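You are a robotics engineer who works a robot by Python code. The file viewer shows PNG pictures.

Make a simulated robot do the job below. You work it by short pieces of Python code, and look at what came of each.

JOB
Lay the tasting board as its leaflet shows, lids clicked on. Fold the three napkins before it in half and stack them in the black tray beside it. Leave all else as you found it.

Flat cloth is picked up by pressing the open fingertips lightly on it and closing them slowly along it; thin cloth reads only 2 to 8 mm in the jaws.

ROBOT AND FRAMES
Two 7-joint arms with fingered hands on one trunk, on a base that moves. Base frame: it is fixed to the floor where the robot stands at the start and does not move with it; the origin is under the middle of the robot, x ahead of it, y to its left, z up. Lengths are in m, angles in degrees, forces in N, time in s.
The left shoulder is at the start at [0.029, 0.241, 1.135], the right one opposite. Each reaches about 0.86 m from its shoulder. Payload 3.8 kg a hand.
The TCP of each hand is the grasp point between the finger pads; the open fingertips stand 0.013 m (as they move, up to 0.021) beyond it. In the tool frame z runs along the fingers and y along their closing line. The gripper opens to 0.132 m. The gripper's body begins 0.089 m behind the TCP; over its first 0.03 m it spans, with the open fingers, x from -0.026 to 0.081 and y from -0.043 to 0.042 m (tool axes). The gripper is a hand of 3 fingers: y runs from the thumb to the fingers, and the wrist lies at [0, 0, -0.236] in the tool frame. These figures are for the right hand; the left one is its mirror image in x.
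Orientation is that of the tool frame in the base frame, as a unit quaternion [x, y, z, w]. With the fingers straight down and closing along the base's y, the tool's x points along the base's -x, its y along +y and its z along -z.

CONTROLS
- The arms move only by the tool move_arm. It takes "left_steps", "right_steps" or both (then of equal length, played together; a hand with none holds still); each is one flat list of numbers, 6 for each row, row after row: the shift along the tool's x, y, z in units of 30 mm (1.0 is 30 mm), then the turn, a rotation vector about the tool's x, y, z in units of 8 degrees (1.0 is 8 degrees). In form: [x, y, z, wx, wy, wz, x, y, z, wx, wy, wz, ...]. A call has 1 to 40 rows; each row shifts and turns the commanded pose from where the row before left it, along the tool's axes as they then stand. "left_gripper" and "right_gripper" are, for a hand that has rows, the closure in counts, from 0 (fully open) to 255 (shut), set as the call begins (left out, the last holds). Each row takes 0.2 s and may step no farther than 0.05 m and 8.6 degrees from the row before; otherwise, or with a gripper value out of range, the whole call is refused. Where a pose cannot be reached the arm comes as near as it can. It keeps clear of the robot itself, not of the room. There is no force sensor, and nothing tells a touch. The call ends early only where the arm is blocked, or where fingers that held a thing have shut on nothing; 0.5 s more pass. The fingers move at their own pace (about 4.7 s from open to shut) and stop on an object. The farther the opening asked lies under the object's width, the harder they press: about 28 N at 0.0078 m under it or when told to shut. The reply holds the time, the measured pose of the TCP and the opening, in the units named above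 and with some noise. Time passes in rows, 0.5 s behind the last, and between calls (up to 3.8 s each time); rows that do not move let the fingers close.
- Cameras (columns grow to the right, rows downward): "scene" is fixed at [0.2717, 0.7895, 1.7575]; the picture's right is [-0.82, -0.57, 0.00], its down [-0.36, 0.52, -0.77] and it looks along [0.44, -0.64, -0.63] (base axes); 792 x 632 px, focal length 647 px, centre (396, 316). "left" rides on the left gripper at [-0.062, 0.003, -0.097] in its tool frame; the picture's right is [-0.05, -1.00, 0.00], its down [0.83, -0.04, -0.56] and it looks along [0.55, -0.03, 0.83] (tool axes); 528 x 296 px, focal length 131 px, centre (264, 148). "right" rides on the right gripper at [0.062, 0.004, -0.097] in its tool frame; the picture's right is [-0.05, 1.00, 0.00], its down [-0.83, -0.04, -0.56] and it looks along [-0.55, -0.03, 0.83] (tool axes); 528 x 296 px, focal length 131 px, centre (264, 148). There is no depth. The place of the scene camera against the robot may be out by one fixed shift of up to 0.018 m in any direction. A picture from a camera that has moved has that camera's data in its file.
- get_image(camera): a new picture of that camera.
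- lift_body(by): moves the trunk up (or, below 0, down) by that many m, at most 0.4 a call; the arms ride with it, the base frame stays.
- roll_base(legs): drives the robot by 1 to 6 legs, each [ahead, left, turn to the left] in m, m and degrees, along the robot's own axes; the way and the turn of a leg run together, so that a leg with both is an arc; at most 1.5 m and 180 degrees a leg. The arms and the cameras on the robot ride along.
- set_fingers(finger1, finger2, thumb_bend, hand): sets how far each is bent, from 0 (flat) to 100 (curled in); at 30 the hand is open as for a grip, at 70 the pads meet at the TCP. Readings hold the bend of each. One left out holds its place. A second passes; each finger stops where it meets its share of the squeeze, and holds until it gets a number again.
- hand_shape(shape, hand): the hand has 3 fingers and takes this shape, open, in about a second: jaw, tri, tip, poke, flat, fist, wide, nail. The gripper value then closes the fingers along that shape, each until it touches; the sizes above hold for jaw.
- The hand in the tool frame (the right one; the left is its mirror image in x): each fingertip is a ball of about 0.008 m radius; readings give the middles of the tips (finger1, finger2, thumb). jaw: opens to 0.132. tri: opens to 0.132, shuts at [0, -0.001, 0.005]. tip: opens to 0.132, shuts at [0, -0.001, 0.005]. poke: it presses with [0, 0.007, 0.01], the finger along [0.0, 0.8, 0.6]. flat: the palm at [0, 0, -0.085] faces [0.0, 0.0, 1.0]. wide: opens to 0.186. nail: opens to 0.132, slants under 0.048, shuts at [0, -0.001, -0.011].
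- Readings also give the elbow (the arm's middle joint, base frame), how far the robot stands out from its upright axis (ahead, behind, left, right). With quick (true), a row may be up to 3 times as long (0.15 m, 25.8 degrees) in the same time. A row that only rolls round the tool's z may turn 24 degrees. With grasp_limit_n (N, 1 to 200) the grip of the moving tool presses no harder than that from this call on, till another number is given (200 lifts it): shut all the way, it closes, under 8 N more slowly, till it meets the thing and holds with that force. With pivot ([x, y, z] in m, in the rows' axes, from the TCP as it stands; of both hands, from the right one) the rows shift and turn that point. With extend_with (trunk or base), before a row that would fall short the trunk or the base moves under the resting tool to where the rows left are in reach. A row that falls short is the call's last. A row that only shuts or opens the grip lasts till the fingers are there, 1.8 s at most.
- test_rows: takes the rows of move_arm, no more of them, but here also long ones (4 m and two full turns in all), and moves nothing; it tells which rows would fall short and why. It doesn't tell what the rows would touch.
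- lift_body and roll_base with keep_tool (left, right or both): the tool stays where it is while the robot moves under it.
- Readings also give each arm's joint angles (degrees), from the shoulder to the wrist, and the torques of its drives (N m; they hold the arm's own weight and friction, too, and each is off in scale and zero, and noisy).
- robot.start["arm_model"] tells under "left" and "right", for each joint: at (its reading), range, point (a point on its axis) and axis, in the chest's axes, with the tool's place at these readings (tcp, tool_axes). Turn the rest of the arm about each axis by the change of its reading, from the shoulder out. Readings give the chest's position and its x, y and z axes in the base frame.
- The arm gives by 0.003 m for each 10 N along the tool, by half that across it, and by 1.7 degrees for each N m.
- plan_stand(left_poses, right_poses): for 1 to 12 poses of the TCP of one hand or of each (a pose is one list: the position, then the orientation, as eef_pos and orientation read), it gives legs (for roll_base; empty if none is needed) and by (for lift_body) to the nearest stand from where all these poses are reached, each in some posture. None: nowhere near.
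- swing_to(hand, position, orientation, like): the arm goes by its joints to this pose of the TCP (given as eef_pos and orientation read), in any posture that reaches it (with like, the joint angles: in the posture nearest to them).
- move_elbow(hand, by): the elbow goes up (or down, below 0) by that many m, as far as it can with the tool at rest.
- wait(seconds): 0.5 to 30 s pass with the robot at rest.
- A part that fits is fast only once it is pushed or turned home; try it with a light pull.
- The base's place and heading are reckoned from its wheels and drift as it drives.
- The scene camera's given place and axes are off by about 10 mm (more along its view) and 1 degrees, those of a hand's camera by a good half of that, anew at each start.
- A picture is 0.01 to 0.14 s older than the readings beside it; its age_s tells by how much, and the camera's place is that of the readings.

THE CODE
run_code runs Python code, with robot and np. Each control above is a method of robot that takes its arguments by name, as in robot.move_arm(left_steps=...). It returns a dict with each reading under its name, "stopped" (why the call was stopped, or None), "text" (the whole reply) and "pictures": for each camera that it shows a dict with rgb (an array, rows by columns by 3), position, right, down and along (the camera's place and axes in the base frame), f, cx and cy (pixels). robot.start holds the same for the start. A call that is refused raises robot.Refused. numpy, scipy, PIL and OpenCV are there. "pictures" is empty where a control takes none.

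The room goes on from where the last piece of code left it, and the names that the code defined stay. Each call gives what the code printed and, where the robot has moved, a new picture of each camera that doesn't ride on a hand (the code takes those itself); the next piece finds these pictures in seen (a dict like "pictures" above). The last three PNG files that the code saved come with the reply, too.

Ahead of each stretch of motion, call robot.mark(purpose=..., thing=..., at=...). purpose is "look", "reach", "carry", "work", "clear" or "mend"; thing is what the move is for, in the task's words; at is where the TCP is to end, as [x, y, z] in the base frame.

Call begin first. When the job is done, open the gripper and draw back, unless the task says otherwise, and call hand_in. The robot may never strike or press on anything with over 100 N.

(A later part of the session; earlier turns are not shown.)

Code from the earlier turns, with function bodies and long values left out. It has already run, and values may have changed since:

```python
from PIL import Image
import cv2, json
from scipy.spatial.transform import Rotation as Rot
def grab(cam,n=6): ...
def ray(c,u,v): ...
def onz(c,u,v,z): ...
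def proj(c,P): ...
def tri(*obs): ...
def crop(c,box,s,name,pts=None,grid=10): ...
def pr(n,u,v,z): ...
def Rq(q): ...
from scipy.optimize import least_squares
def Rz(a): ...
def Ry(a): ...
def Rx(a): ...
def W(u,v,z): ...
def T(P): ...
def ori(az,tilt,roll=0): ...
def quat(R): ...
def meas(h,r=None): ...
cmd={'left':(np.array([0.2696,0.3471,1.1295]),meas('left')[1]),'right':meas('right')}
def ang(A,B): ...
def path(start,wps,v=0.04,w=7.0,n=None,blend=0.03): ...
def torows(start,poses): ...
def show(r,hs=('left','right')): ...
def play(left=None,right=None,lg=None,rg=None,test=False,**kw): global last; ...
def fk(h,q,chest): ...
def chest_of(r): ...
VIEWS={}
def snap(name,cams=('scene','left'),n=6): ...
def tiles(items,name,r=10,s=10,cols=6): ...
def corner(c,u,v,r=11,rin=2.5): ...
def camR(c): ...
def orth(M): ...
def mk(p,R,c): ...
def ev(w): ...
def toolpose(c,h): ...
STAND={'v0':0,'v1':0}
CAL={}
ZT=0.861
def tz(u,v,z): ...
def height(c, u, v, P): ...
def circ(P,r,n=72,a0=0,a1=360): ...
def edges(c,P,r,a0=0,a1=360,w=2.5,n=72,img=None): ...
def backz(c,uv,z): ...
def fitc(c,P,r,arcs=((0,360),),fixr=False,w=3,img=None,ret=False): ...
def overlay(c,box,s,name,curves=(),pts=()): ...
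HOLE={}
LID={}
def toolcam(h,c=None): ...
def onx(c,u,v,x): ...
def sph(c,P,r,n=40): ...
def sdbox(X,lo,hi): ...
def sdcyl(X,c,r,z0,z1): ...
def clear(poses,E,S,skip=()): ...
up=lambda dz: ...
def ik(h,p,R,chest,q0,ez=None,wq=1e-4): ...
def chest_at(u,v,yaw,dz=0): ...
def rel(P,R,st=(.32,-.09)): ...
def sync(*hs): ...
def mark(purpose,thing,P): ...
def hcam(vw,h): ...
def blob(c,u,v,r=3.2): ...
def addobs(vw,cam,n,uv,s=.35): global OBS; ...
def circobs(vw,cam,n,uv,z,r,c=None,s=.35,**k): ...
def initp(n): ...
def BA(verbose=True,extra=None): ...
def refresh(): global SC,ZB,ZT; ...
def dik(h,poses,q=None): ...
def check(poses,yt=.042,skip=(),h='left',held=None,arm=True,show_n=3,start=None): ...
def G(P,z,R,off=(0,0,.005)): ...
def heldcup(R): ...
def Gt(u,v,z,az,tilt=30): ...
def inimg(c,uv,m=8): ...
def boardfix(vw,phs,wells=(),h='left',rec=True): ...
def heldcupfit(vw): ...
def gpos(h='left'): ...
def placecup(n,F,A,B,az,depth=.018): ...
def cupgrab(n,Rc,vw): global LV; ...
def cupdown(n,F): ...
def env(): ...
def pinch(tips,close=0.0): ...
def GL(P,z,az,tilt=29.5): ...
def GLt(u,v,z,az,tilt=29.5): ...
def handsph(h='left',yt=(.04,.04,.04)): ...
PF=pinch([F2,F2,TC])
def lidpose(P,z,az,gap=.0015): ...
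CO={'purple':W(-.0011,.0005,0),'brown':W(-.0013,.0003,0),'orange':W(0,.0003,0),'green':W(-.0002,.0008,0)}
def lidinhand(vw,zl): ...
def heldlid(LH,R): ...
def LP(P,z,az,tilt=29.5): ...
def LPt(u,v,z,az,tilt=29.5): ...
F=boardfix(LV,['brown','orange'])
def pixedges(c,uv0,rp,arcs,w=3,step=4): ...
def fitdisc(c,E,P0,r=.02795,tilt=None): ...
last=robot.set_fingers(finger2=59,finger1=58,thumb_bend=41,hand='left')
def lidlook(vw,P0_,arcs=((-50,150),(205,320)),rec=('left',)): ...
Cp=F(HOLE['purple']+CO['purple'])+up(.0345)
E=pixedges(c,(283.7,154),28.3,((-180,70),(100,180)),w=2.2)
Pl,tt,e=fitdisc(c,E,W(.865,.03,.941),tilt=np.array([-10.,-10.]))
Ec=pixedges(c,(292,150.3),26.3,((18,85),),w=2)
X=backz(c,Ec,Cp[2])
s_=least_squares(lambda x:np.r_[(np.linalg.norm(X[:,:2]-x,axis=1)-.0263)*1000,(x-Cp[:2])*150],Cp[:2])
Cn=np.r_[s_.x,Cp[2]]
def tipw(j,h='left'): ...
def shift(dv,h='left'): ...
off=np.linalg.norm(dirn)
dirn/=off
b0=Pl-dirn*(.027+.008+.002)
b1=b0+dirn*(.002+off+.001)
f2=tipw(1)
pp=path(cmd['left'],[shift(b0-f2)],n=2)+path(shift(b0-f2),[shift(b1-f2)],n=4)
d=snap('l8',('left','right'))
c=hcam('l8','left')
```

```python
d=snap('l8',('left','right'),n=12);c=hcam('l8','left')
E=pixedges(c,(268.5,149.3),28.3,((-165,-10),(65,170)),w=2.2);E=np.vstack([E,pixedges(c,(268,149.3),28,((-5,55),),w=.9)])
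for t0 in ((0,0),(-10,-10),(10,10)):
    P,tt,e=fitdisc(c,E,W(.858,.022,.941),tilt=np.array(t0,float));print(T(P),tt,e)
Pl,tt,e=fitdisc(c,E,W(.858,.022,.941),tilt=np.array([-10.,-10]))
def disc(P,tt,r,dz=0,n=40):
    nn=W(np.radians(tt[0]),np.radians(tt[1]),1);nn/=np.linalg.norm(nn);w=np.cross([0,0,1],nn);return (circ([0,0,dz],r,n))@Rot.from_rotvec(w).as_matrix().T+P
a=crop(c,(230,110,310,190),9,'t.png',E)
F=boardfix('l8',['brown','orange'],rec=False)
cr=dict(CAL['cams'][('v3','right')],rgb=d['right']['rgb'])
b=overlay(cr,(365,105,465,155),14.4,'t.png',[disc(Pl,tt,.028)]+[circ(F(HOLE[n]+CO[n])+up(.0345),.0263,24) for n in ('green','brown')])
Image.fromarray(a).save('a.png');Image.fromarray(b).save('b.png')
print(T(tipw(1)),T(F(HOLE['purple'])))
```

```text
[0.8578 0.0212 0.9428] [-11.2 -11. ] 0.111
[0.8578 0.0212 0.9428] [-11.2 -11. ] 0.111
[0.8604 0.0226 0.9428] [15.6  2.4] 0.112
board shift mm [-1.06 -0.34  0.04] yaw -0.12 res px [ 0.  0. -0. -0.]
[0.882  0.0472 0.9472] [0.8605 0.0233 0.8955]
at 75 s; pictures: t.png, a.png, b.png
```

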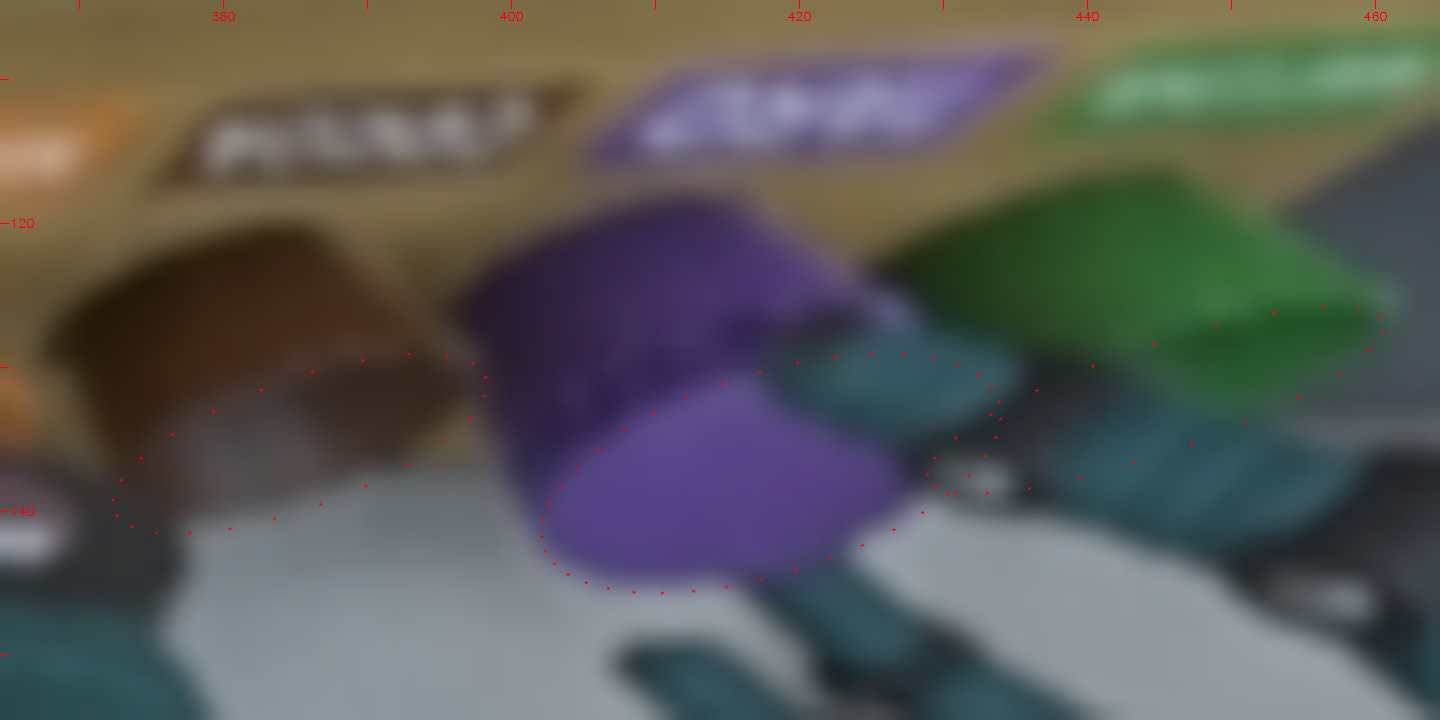

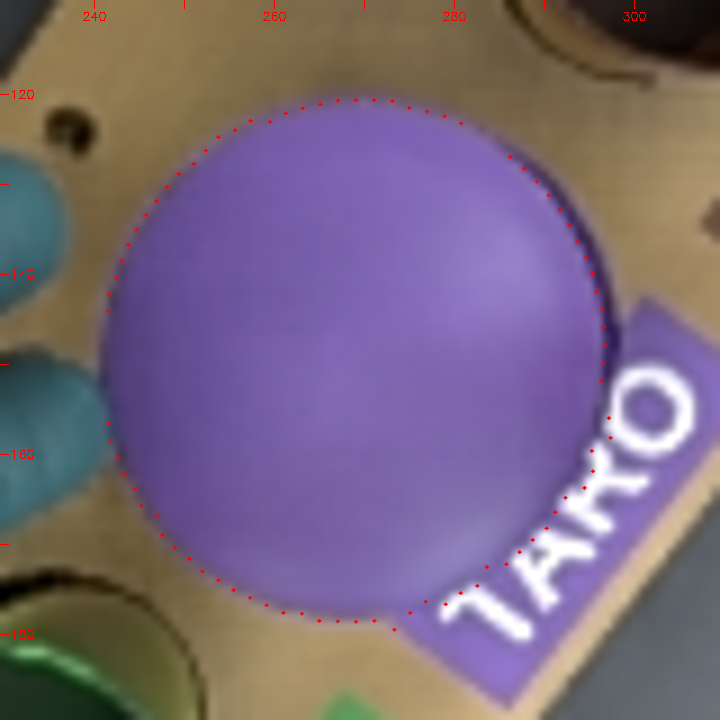

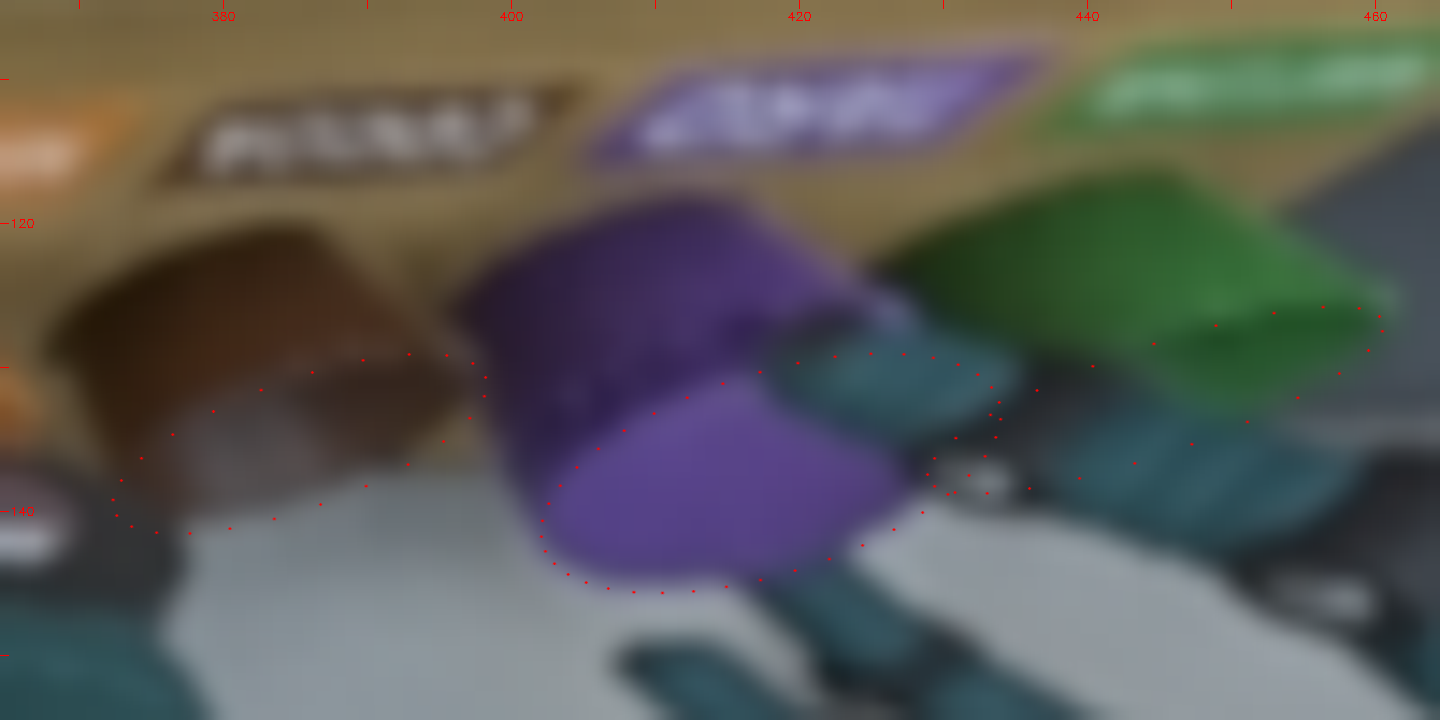

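```python
def TP(P,az,tilt,j=1,M=None):
    R=ori(az,tilt)@(PF[1] if M is None else M);return (np.array(P)-R@np.array(last['left_fingertips'][j]),R)
def at(P,z): return np.r_[P[0],P[1],z]
e0=meas('left')[0]-cmd['left'][0]
hi=W(.72,.69,0);Cw=F(HOLE['purple']);Cm=(Cw+Pl)/2
w=[TP(at(tipw(1)+hi*.002,.954)-e0,-48,34),TP(at(tipw(1)-hi*.002,.9615)-e0,-48,39),TP(at(Cm+hi*.014,.961)-e0,-48,39)]
pp=path(cmd['left'],w,n=4,blend=.004);pp+=path(pp[-1],[TP(at(Cm+hi*.013,.9475)-e0,-48,39)],n=4)
if check(pp,yt=(.029,.025,.058))>3:
    mark('mend','purple lid',pp[-1][0]);r=play(pp);print(r['left_fingertips'],T(tipw(1)),r['left_joint torques'])
    STAND['l9']=1;d=snap('l9',('left','right'),n=8);c=hcam('l9','left');cr=dict(CAL['cams'][('v3','right')],rgb=d['right']['rgb'])
    overlay(c,(180,95,345,225),7,'a.png',[circ(Cw+up(.04),.028,48)]);overlay(cr,(365,105,465,155),12,'b.png',[circ(Cw+up(.04),.028,24)])
```

```text
pred q [  75.   66.  -44.  118. -106.   64.  -80.] elbow [0.606 0.377 1.083]
  clear 8 rows [(6, 'shelf', 1), (9, 'cuppurple', 8), (26, 'cupgreen', 1)]
t 77.2 stopped: None
left uvz [0.849  0.0099 0.9608] err mm [-1.   0.   4.8] deg 0.74 open 0.0735 bend [57.0, 59.0, 43.0] 
   q [75.2, 65.8, -43.9, 118.2, -106.3, 64.5, -80.2] elbow [0.606 0.377 1.085]
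[[-0.0118, 0.0288, 0.0042], [0.0121, 0.0271, 0.0047], [-0.0003, -0.0579, 0.0039]] [0.8687 0.031  0.9524] [8.13, 5.47, 2.28, 0.01, 0.32, 0.77, 0.23]
at 77 s; pictures: scene, a.png, b.png
```

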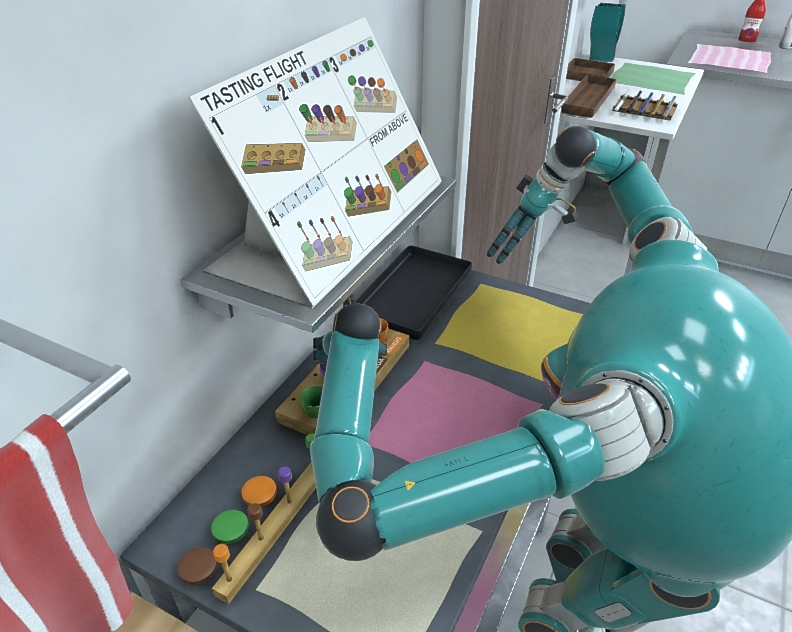

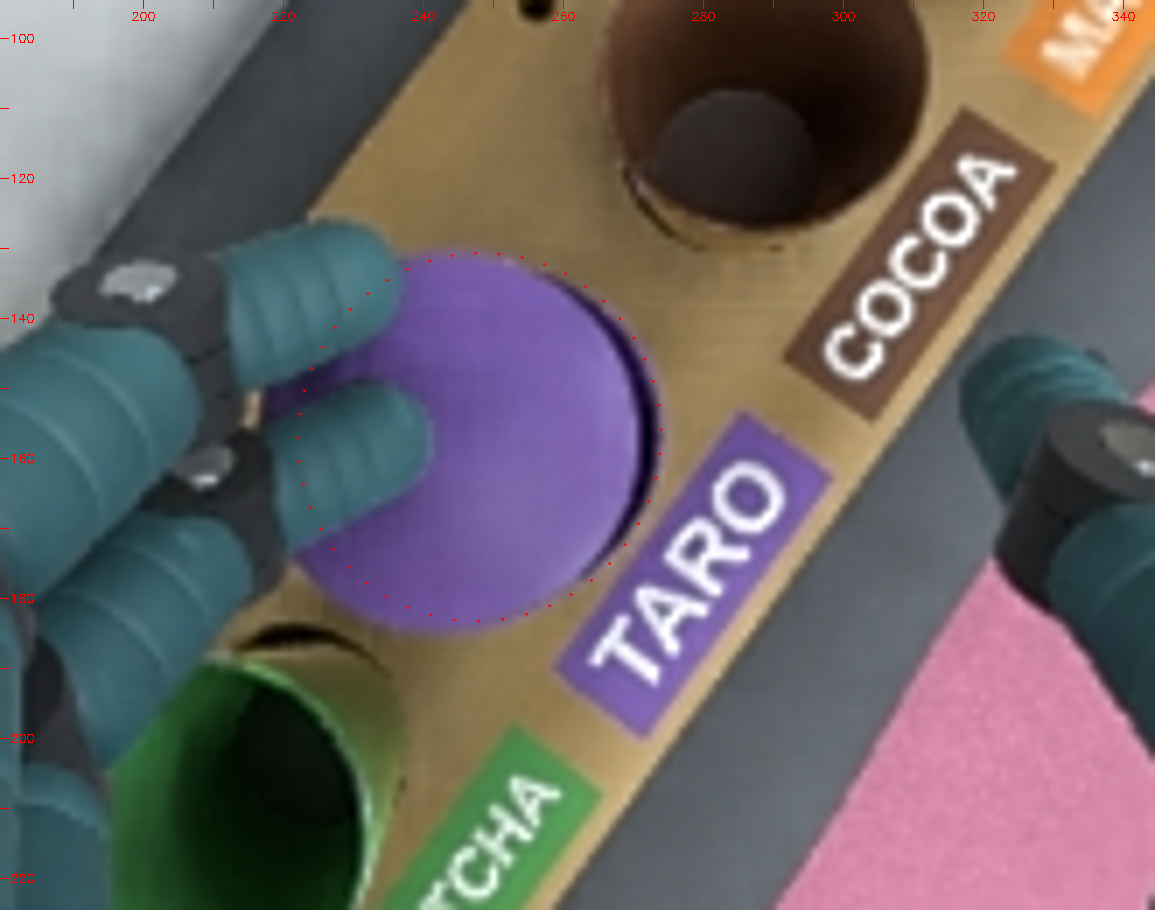

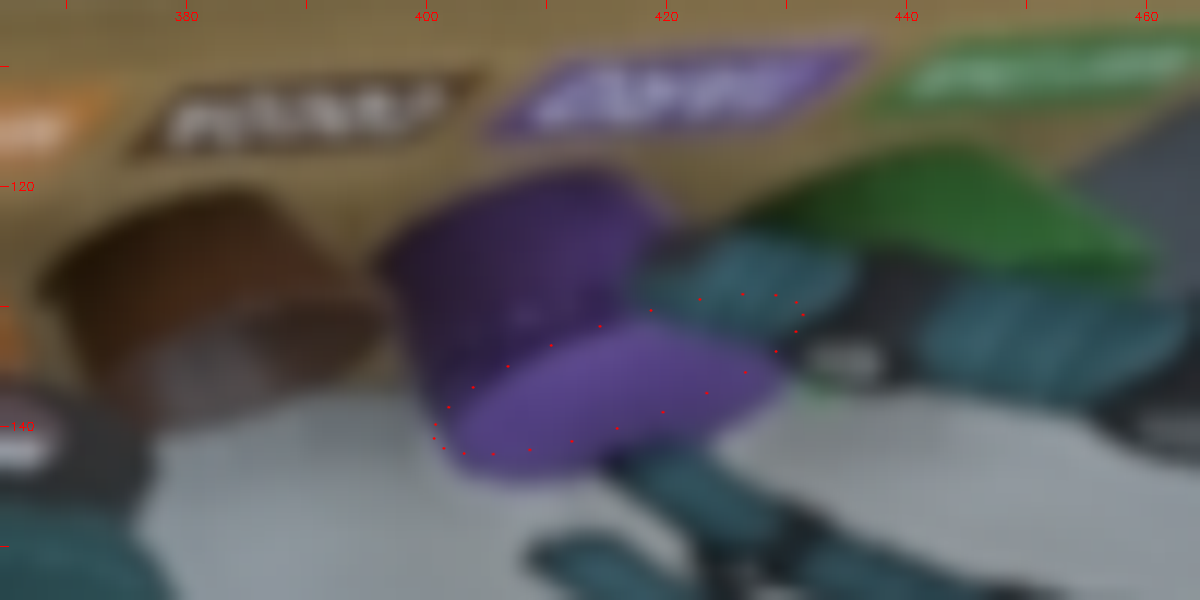

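```python
E=pixedges(c,(243.5,157.7),27.3,((-130,-50),(70,105)),w=2);E=np.vstack([E,pixedges(c,(243.5,157.7),27.3,((-35,50),),w=1)])
for t0 in ((-6,-6),(0,0)):
    Pl,tt,e=fitdisc(c,E,W(.861,.024,.942),tilt=np.array(t0,float));print(T(Pl),tt,e)
X=backz(c,np.array([[272.8,152],[273.3,157],[272.3,163.5],[269.5,143.5]]),Cp[2]);print(T(X),np.linalg.norm((X-Cw)[:,:2],axis=1))
dr=onz(c,272,155,.94)-onz(c,243.5,157.7,.94);dr/=np.linalg.norm(dr);print(T(dr))
pp=path(cmd['left'],[shift(up(.0015)+dr*.001),shift(up(.001)+dr*.0065)],n=5,blend=.001)
mark('mend','purple lid',pp[-1][0]);r=play(pp);print(r['left_fingertips'],T(tipw(1)),r['left_joint torques'])
def look2(vw,P,box=(180,95,345,225),rb=(365,105,465,155)):
    STAND[vw]=1;d=snap(vw,('left','right'),n=8);c=hcam(vw,'left');cr=dict(CAL['cams'][('v3','right')],rgb=d['right']['rgb'])
    overlay(c,box,7,'a.png',[circ(P,.028,48)]);overlay(cr,rb,12,'b.png',[circ(P,.028,24)]);return c
c=look2('l10',Cw+up(.04))
```

```text
[0.8624 0.0253 0.9419] [ -5.3 -10.3] 0.117
[0.8624 0.0253 0.9419] [ -5.3 -10.3] 0.117
[[ 0.8418  0.0034  0.9306]
 [ 0.8381  0.0075  0.9306]
 [ 0.8349  0.0139  0.9306]
 [ 0.8502 -0.002   0.9306]] [0.0273 0.0274 0.0273 0.0273]
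[-0.7481 -0.6636  0.    ]
t 78.5 stopped: None
left uvz [0.8442 0.0056 0.9595] err mm [-1.   0.1  2.5] deg 0.63 open 0.0735 bend [57.0, 58.0, 43.0] 
   q [75.3, 65.5, -44.2, 119.1, -106.9, 65.0, -78.9] elbow [0.608 0.376 1.084]
[[-0.0118, 0.0288, 0.0042], [0.0102, 0.0292, 0.0044], [-0.0003, -0.0579, 0.0039]] [0.8662 0.0267 0.9527] [9.26, 5.91, 3.66, 0.08, 0.17, -0.11, 0.11]
at 79 s; pictures: scene, a.png, b.png
```

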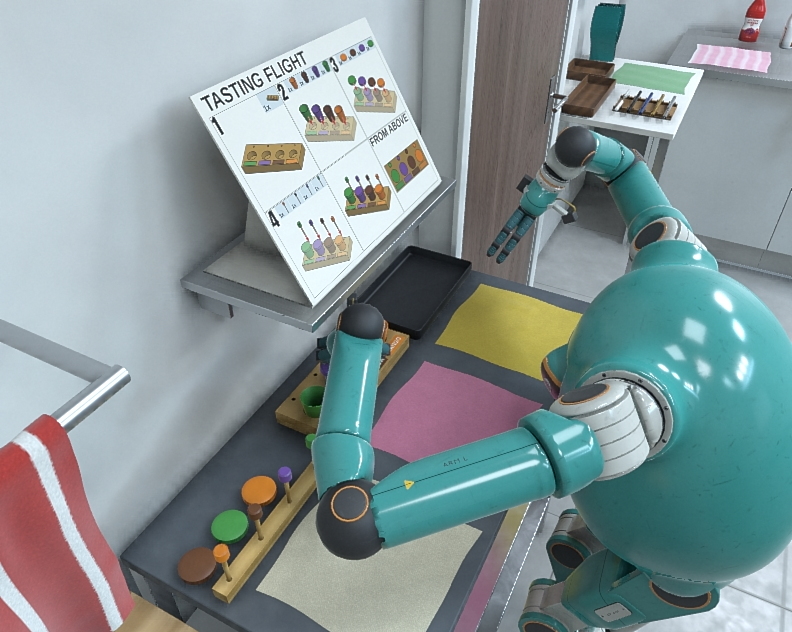

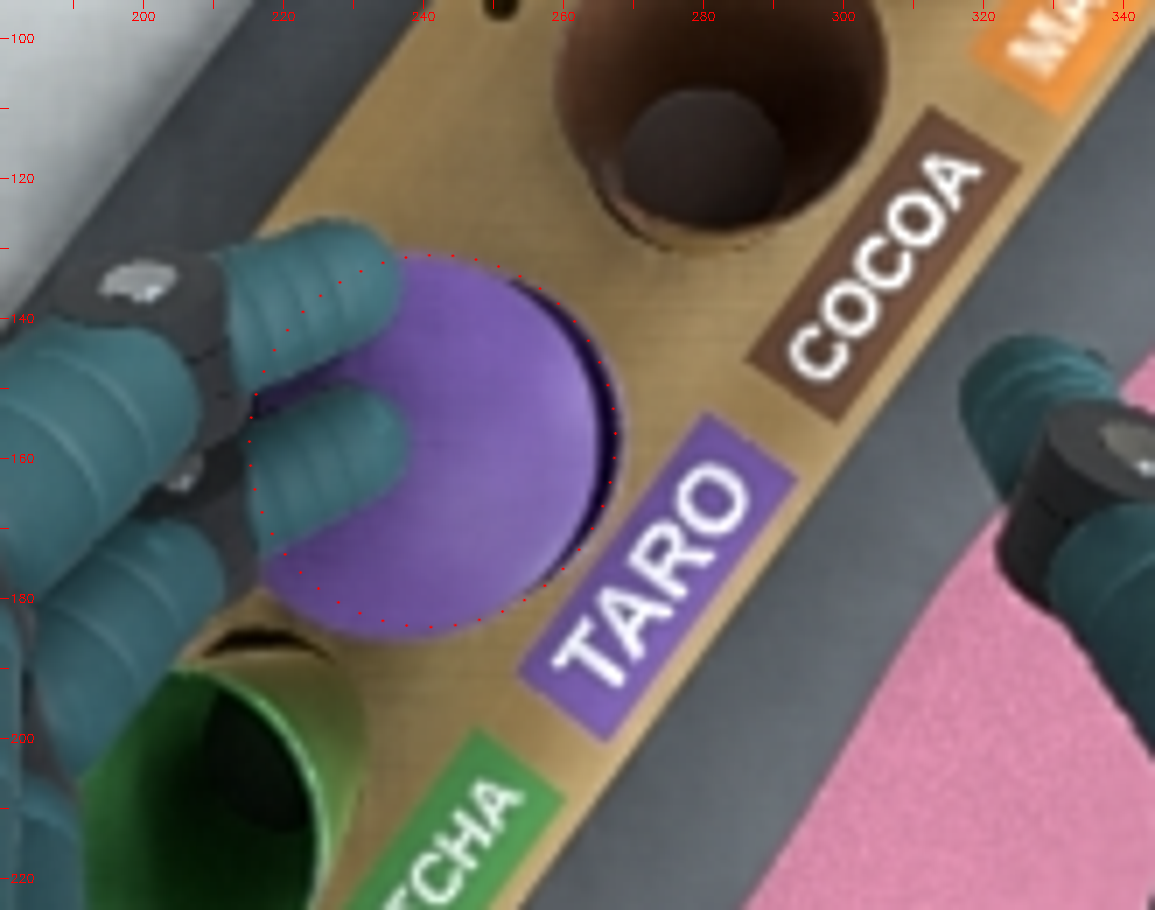

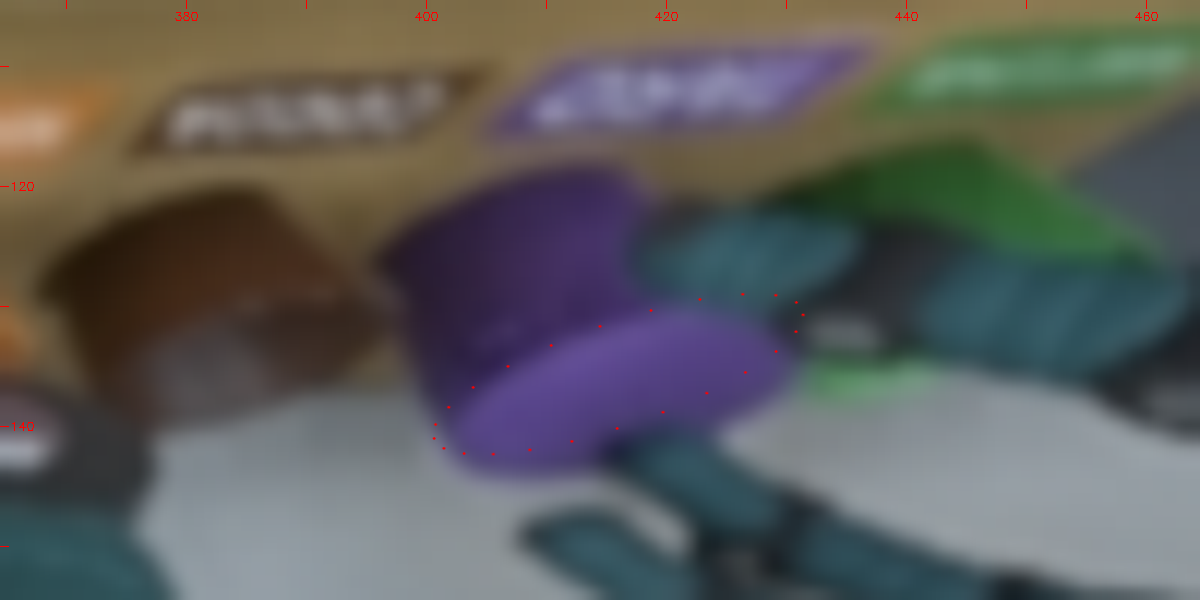

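```python
def PP(P,z,az,tilt,tips=None,roll=0):
    tips=tips or last['left_fingertips'];c0,M=pinch(tips);return G(P,z,ori(az,tilt)@Rx(roll)@M,c0)
w=[shift(up(.009)),PP(Pl,.962,-48,39)]
pp=path(cmd['left'],w,n=4,blend=.004);check(pp,yt=(.029,.025,.058))
mark('mend','purple lid',pp[-1][0]);r=play(pp);print(r['left_fingertips'])
c=look2('l11',Cw+up(.047),box=(200,85,365,215))
```

```text
pred q [  76.   67.  -43.  113. -103.   64.  -83.] elbow [0.604 0.38  1.091]
  clear 4 rows [(13, 'shelf', 4), (14, 'cuppurple', 1), (33, 'cupgreen', 4)]
t 80.2 stopped: None
left uvz [0.8728 0.0328 0.9703] err mm [-1.5  0.2  0.8] deg 0.32 open 0.0735 bend [57.0, 57.0, 43.0] 
   q [75.6, 67.1, -42.5, 113.2, -102.3, 64.6, -83.6] elbow [0.603 0.381 1.091]
[[-0.0118, 0.0288, 0.0042], [0.0119, 0.0296, 0.0038], [-0.0003, -0.0579, 0.0039]]
at 80 s; pictures: scene, a.png, b.png
```

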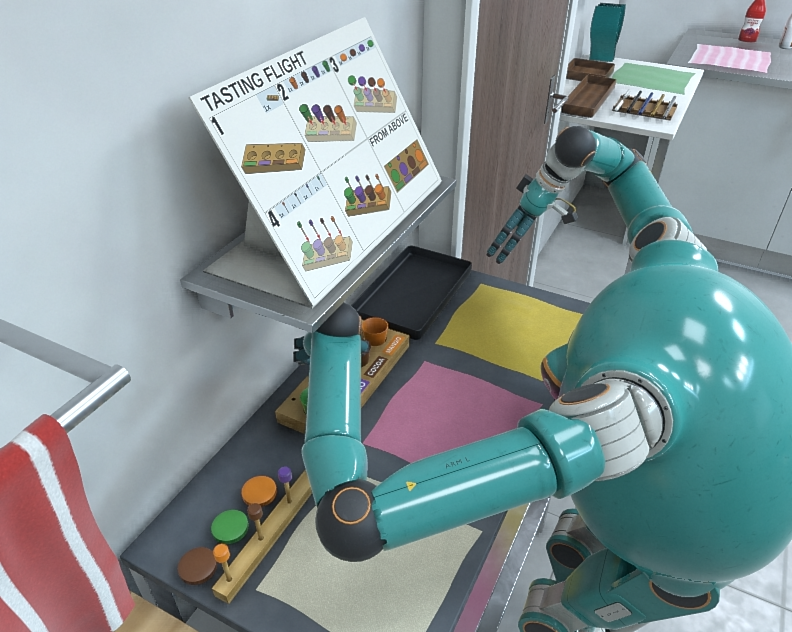

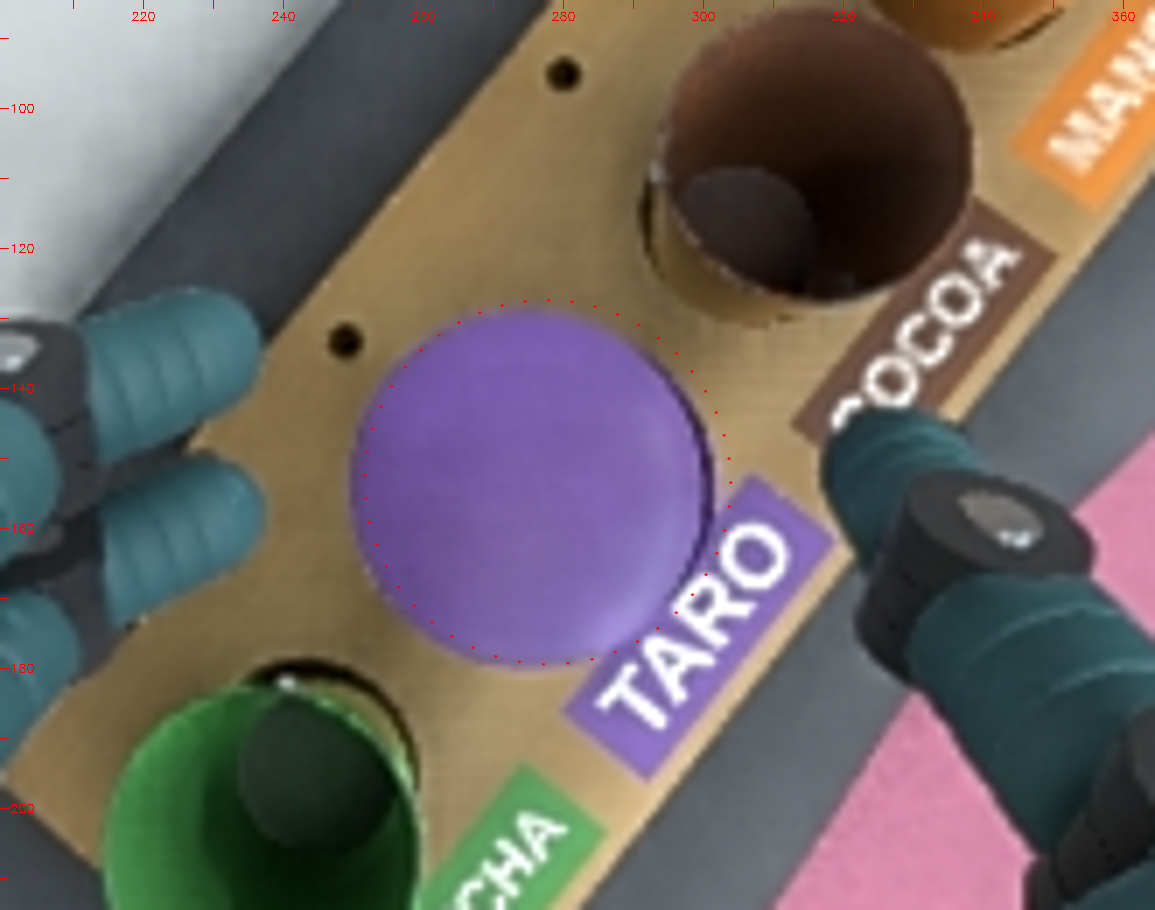

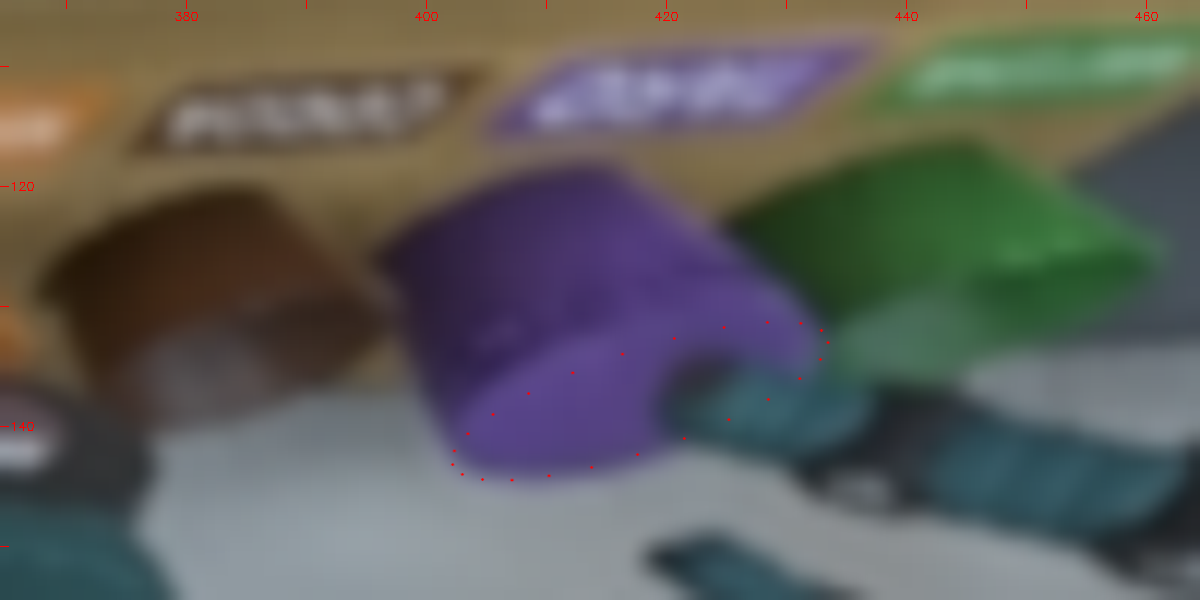

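```python
ims=[]
for vw,n in (('l1','green'),('l2','orange'),('c5','brown'),('c7','purple'),('v2','purple'),('v2','green')):
    c=hcam(vw,'left');P,rr,e=fitc(c,LID[n],.028,w=2.5,fixr=True);uv=proj(c,P-up(.005));x,y=np.round(uv).astype(int);y=max(y,32);y=min(y,264)
    c2=dict(c,rgb=(255*(c['rgb']/255.)**.5).astype(np.uint8))
    ims.append(overlay(c2,(x-32,y-32,x+32,y+32),8,'t.png',[circ(np.r_[P[:2],ZT],.025,20)]))
Image.fromarray(np.vstack([np.hstack(ims[:3]),np.hstack(ims[3:])])).save('b.png')
c=hcam('l11','left');F=boardfix('l11',['purple','brown'],rec=False)
E=pixedges(c,(275,154.5),25.5,((-180,-62),(65,180)),w=2);E=np.vstack([E,pixedges(c,(275,154.5),25.3,((-45,45),),w=.9)])
for t0 in ((-8,-8),(0,0),(8,8)):
    P,tt,e=fitdisc(c,E,W(.861,.024,.942),tilt=np.array(t0,float));print(T(P),tt,e)
Pl,tt,e=fitdisc(c,E,W(.861,.024,.942),tilt=np.array([-8.,-8]));print('well',T(F(HOLE['purple'])))
a=crop(c,(240,120,310,190),10,'t.png',E)
cr=dict(CAL['cams'][('v3','right')],rgb=(255*(VIEWS['l11']['right']['rgb']/255.)**.6).astype(np.uint8))
b=overlay(cr,(390,110,440,150),17.5,'t.png',[disc(Pl,tt,.028)]);Image.fromarray(np.hstack([a,b])).save('a.png')
```

```text
board shift mm [-0.79  0.    0.2 ] yaw 0.04 res px [-0. -0.  0.  0.]
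[0.8616 0.0255 0.941 ] [-7.6 -6.9] 0.128
[0.8616 0.0255 0.941 ] [-7.6 -6.9] 0.128
[0.8629 0.0274 0.9409] [ 7.2 13.6] 0.12
well [0.8605 0.0235 0.8957]
at 80 s; pictures: b.png, t.png, a.png
```

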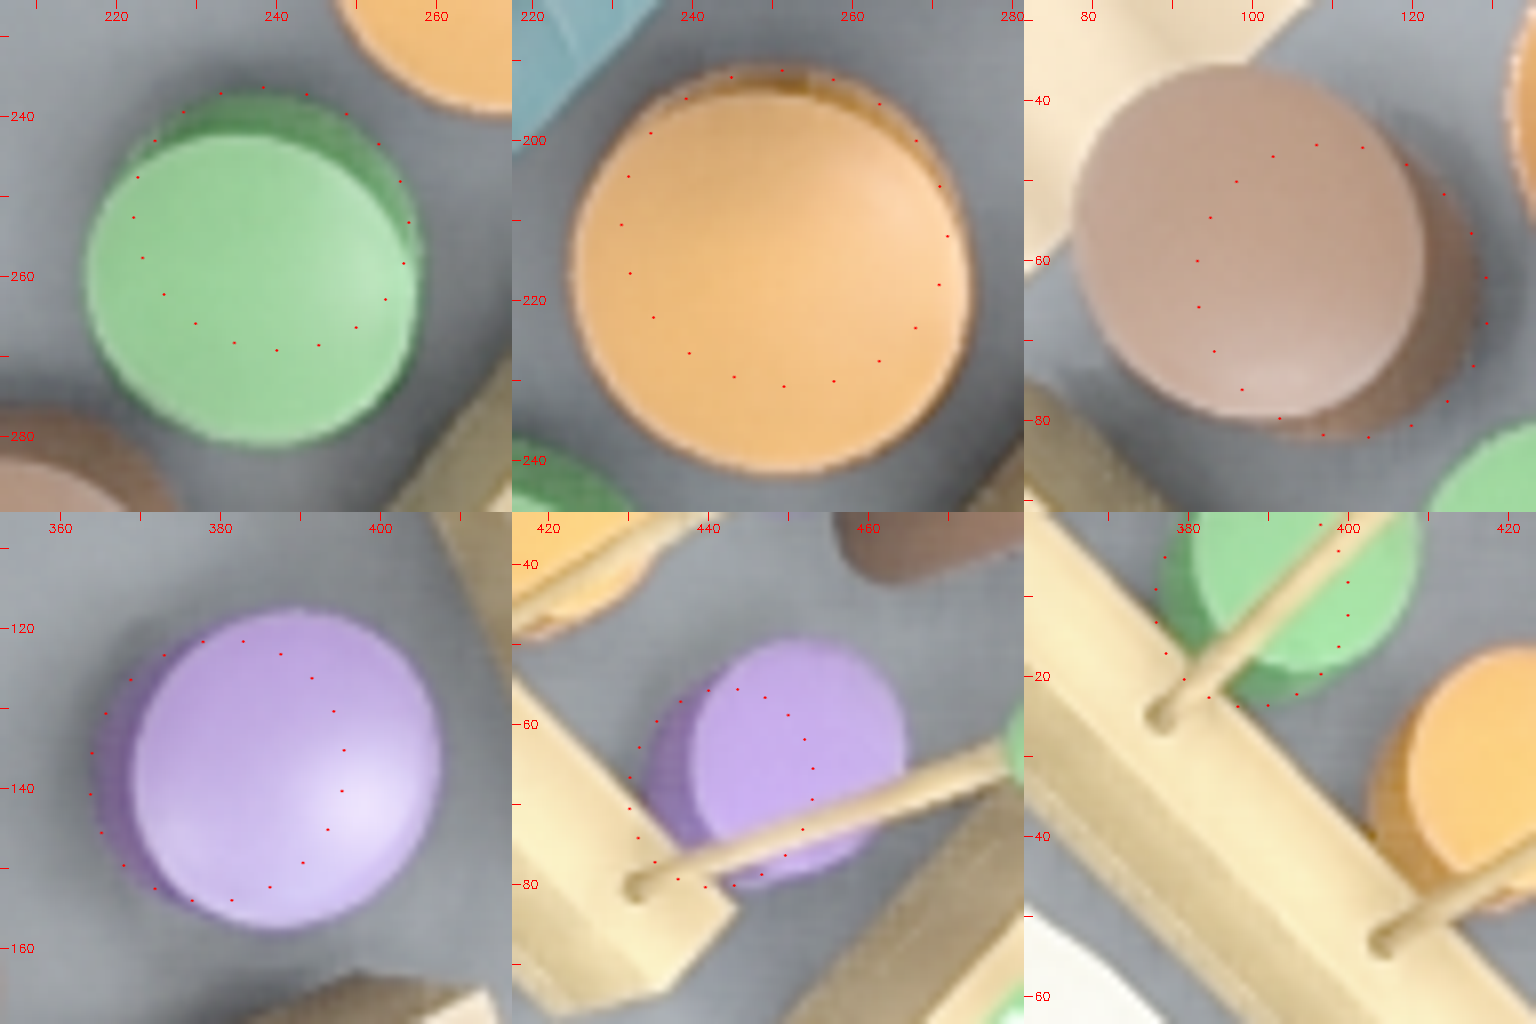

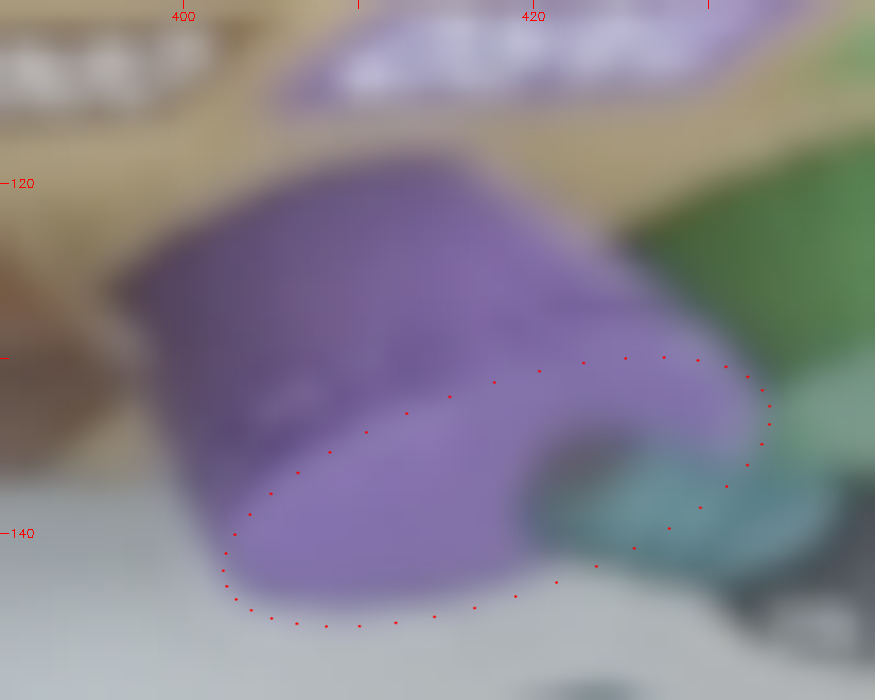

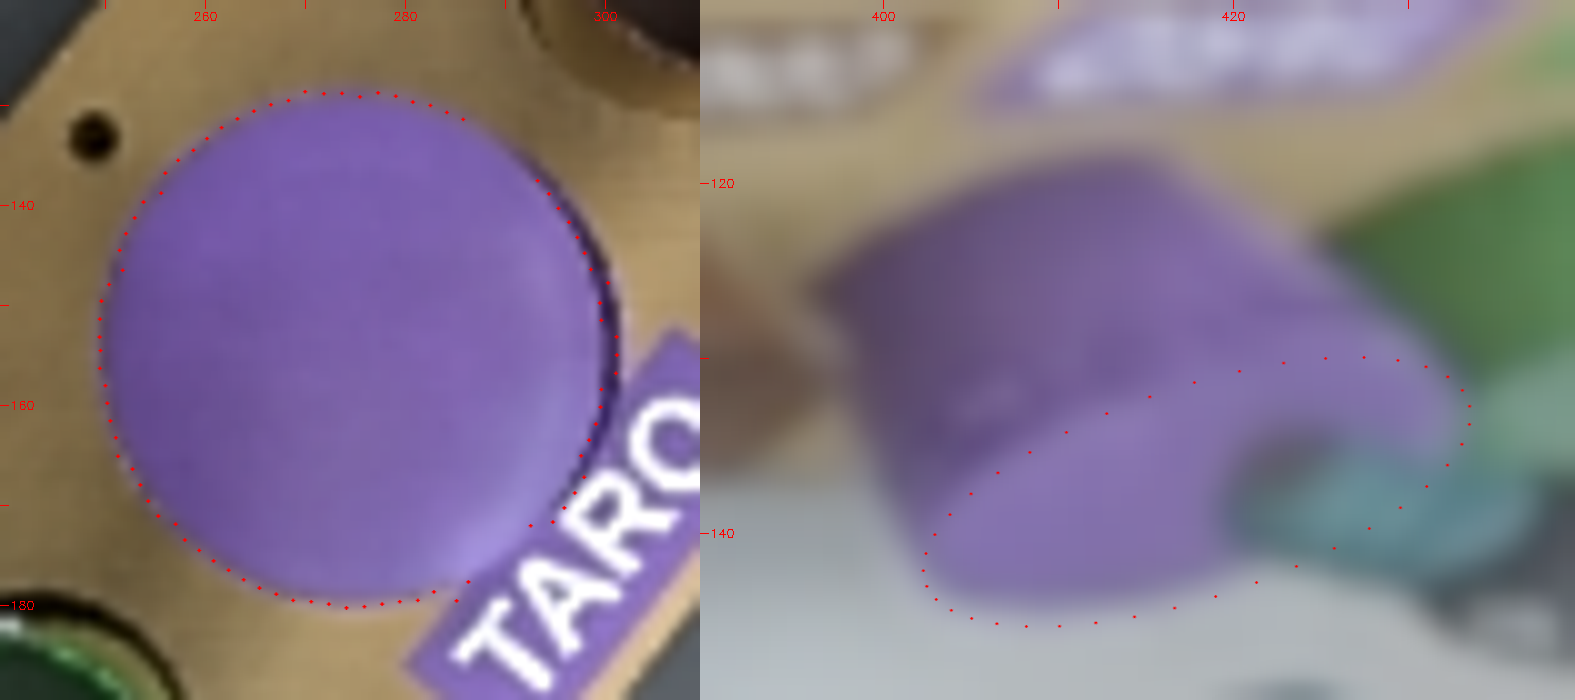

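```python
S1=grab('scene',24)
src=np.float32([[191,96],[365,17],[441.5,181],[312.5,307]]);dst=np.float32([[0,0],[2100,0],[2100,1485],[0,1485]])
Hm=cv2.getPerspectiveTransform(src,dst);a=cv2.warpPerspective(S1['rgb'],Hm,(2100,1485),flags=cv2.INTER_CUBIC)
Image.fromarray(a[150:,:]).resize((1680,1068),Image.LANCZOS).save('a.png')
Image.fromarray(np.hstack([a[170:830,1380:2080],a[820:1480,700:1400]])).save('b.png')
```

```text
at 80 s; pictures: a.png, b.png
```

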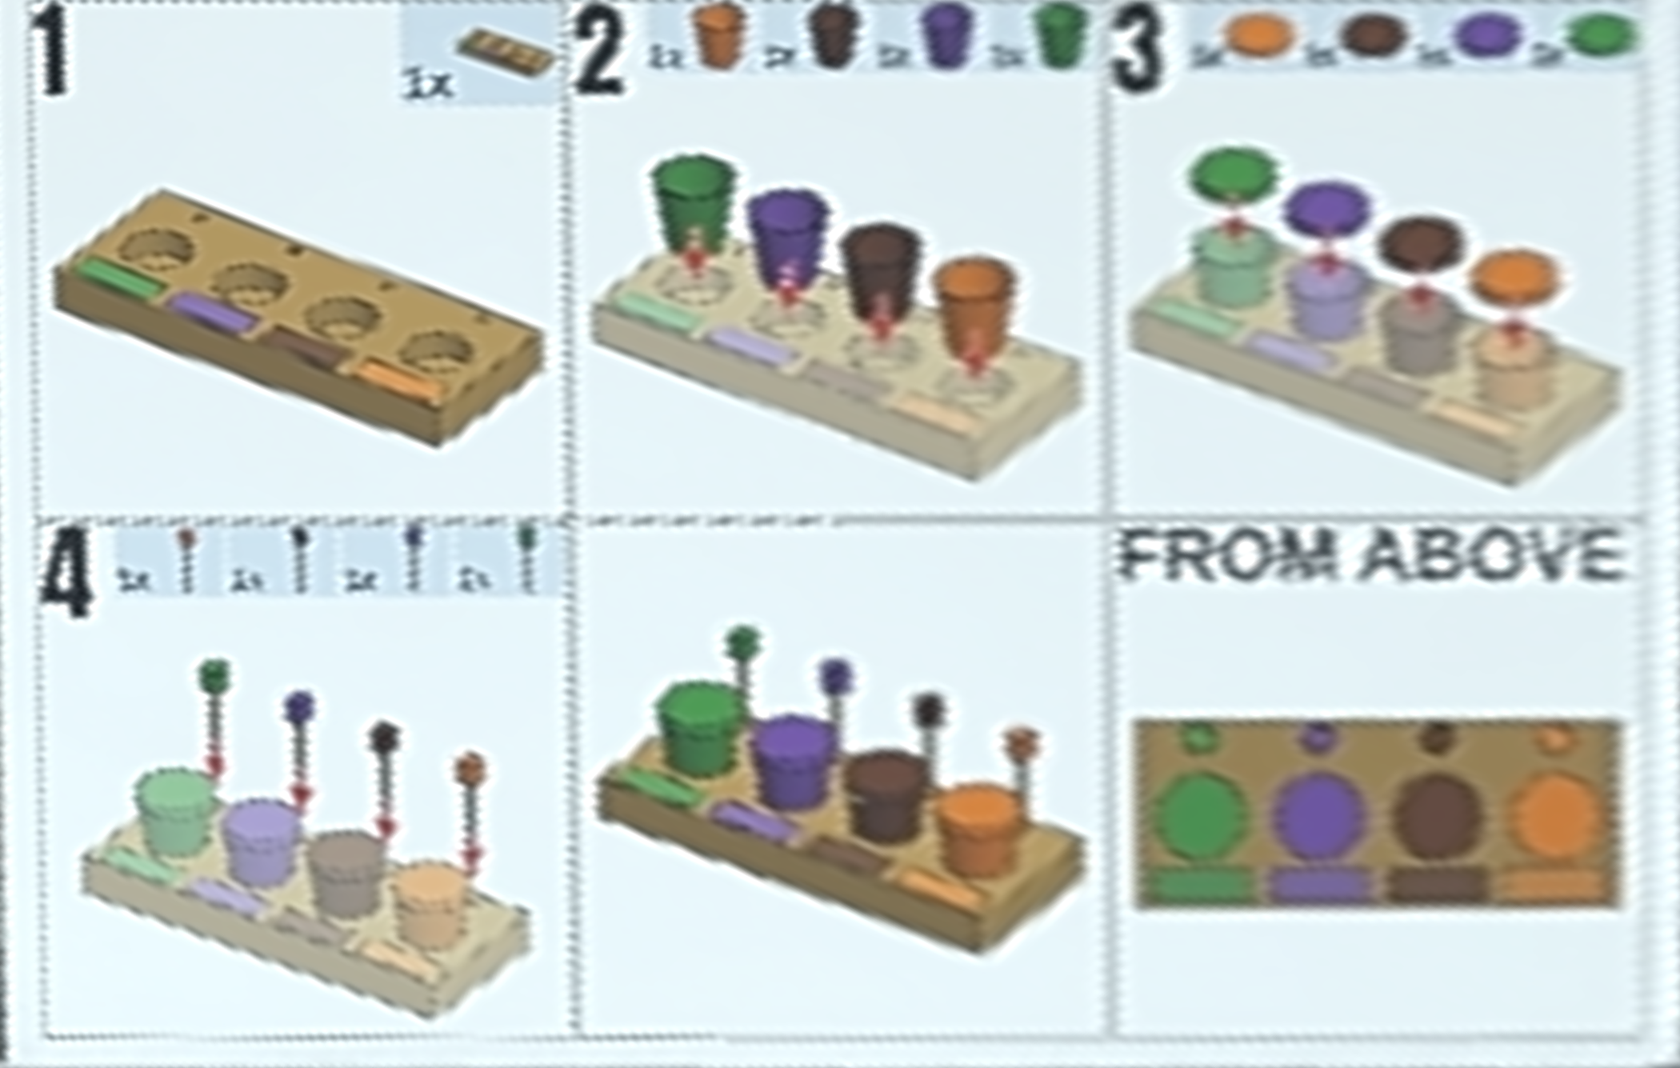

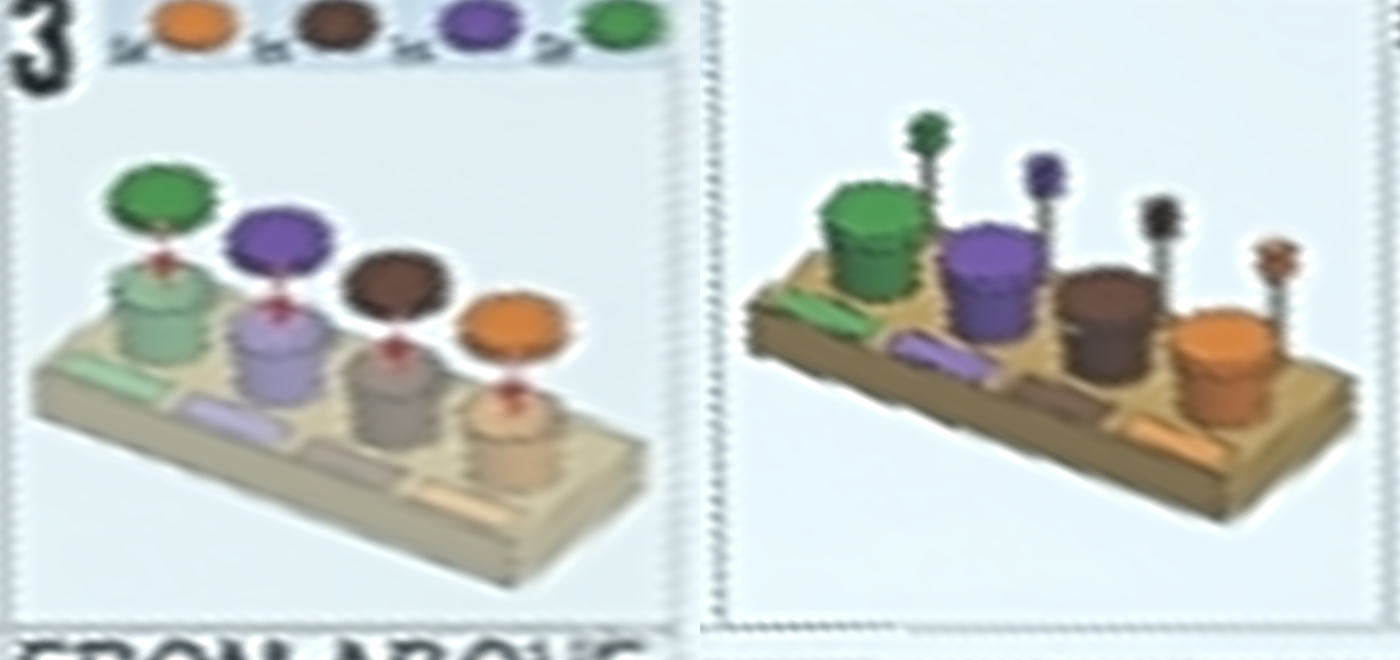

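```python
def nvec(tt): n=W(np.tan(np.radians(tt[0])),np.tan(np.radians(tt[1])),1);return n/np.linalg.norm(n)
def rot_to(a,b): w=np.cross(a,b);s=np.linalg.norm(w);return np.eye(3) if s<1e-9 else Rot.from_rotvec(w/s*np.arctan2(s,a@b)).as_matrix()
def lidgrip(P,n,az,tilt,thumb,dz=.004,gap=.0008):
    """pose that puts the fixed thumb just beside the lid; returns pose and lid-top in tool frame"""
    t=np.array(thumb);f=np.array([.012,t[1]+.0705,.0055]);c0,M=pinch([f,f,t])
    R=rot_to(np.array([0,0,1.]),n)@ori(az,tilt)@M;d=R@(f-t)/np.linalg.norm(f-t)
    p=P-n*dz-d*(.036+gap)-R@t;return (p,R)
nl=nvec((-7.6,-7.2));TH0=last['left_fingertips'][2]
g=lidgrip(Pl,nl,25,31,TH0)
E_=env();E_['lidP']=('c',T(Pl),.028,.931,.946)
pre=(g[0]+up(.016),g[1])
pp=path(cmd['left'],[pre],w=7.5)
check(pp,yt=(.029,.029,.058),show_n=4);print(clear(pp,E_,handsph(yt=(.029,.029,.058))),clear([g],env(),handsph(yt=(.029,.029,.058))));play(pp,test=True)
print(T(g[0]),np.degrees(np.arccos(-g[1][2,2])))
```

```text
pred q [  89.   43.  -56.  115. -138.  119.   -3.] elbow [0.684 0.254 1.076]
  clear 12 rows [(13, 'shelf', 1), (14, 'cuppurple', 12), (17, 'cupbrown', 9), (21, 'cupgreen', 11)]
[(1, 'lidP'), (13, 'shelf')] [(1, 'cuppurple'), (6, 'cupgreen')]
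12 rows: every row is in reach
left fingertips at the last pose, as now bent (base frame): [[0.845, 0.17, 0.975], [0.826, 0.165, 0.96], [0.872, 0.089, 0.952]]
[0.8573 0.0454 0.9485] 41.2342901926415
at 80 s; pictures: scene
```

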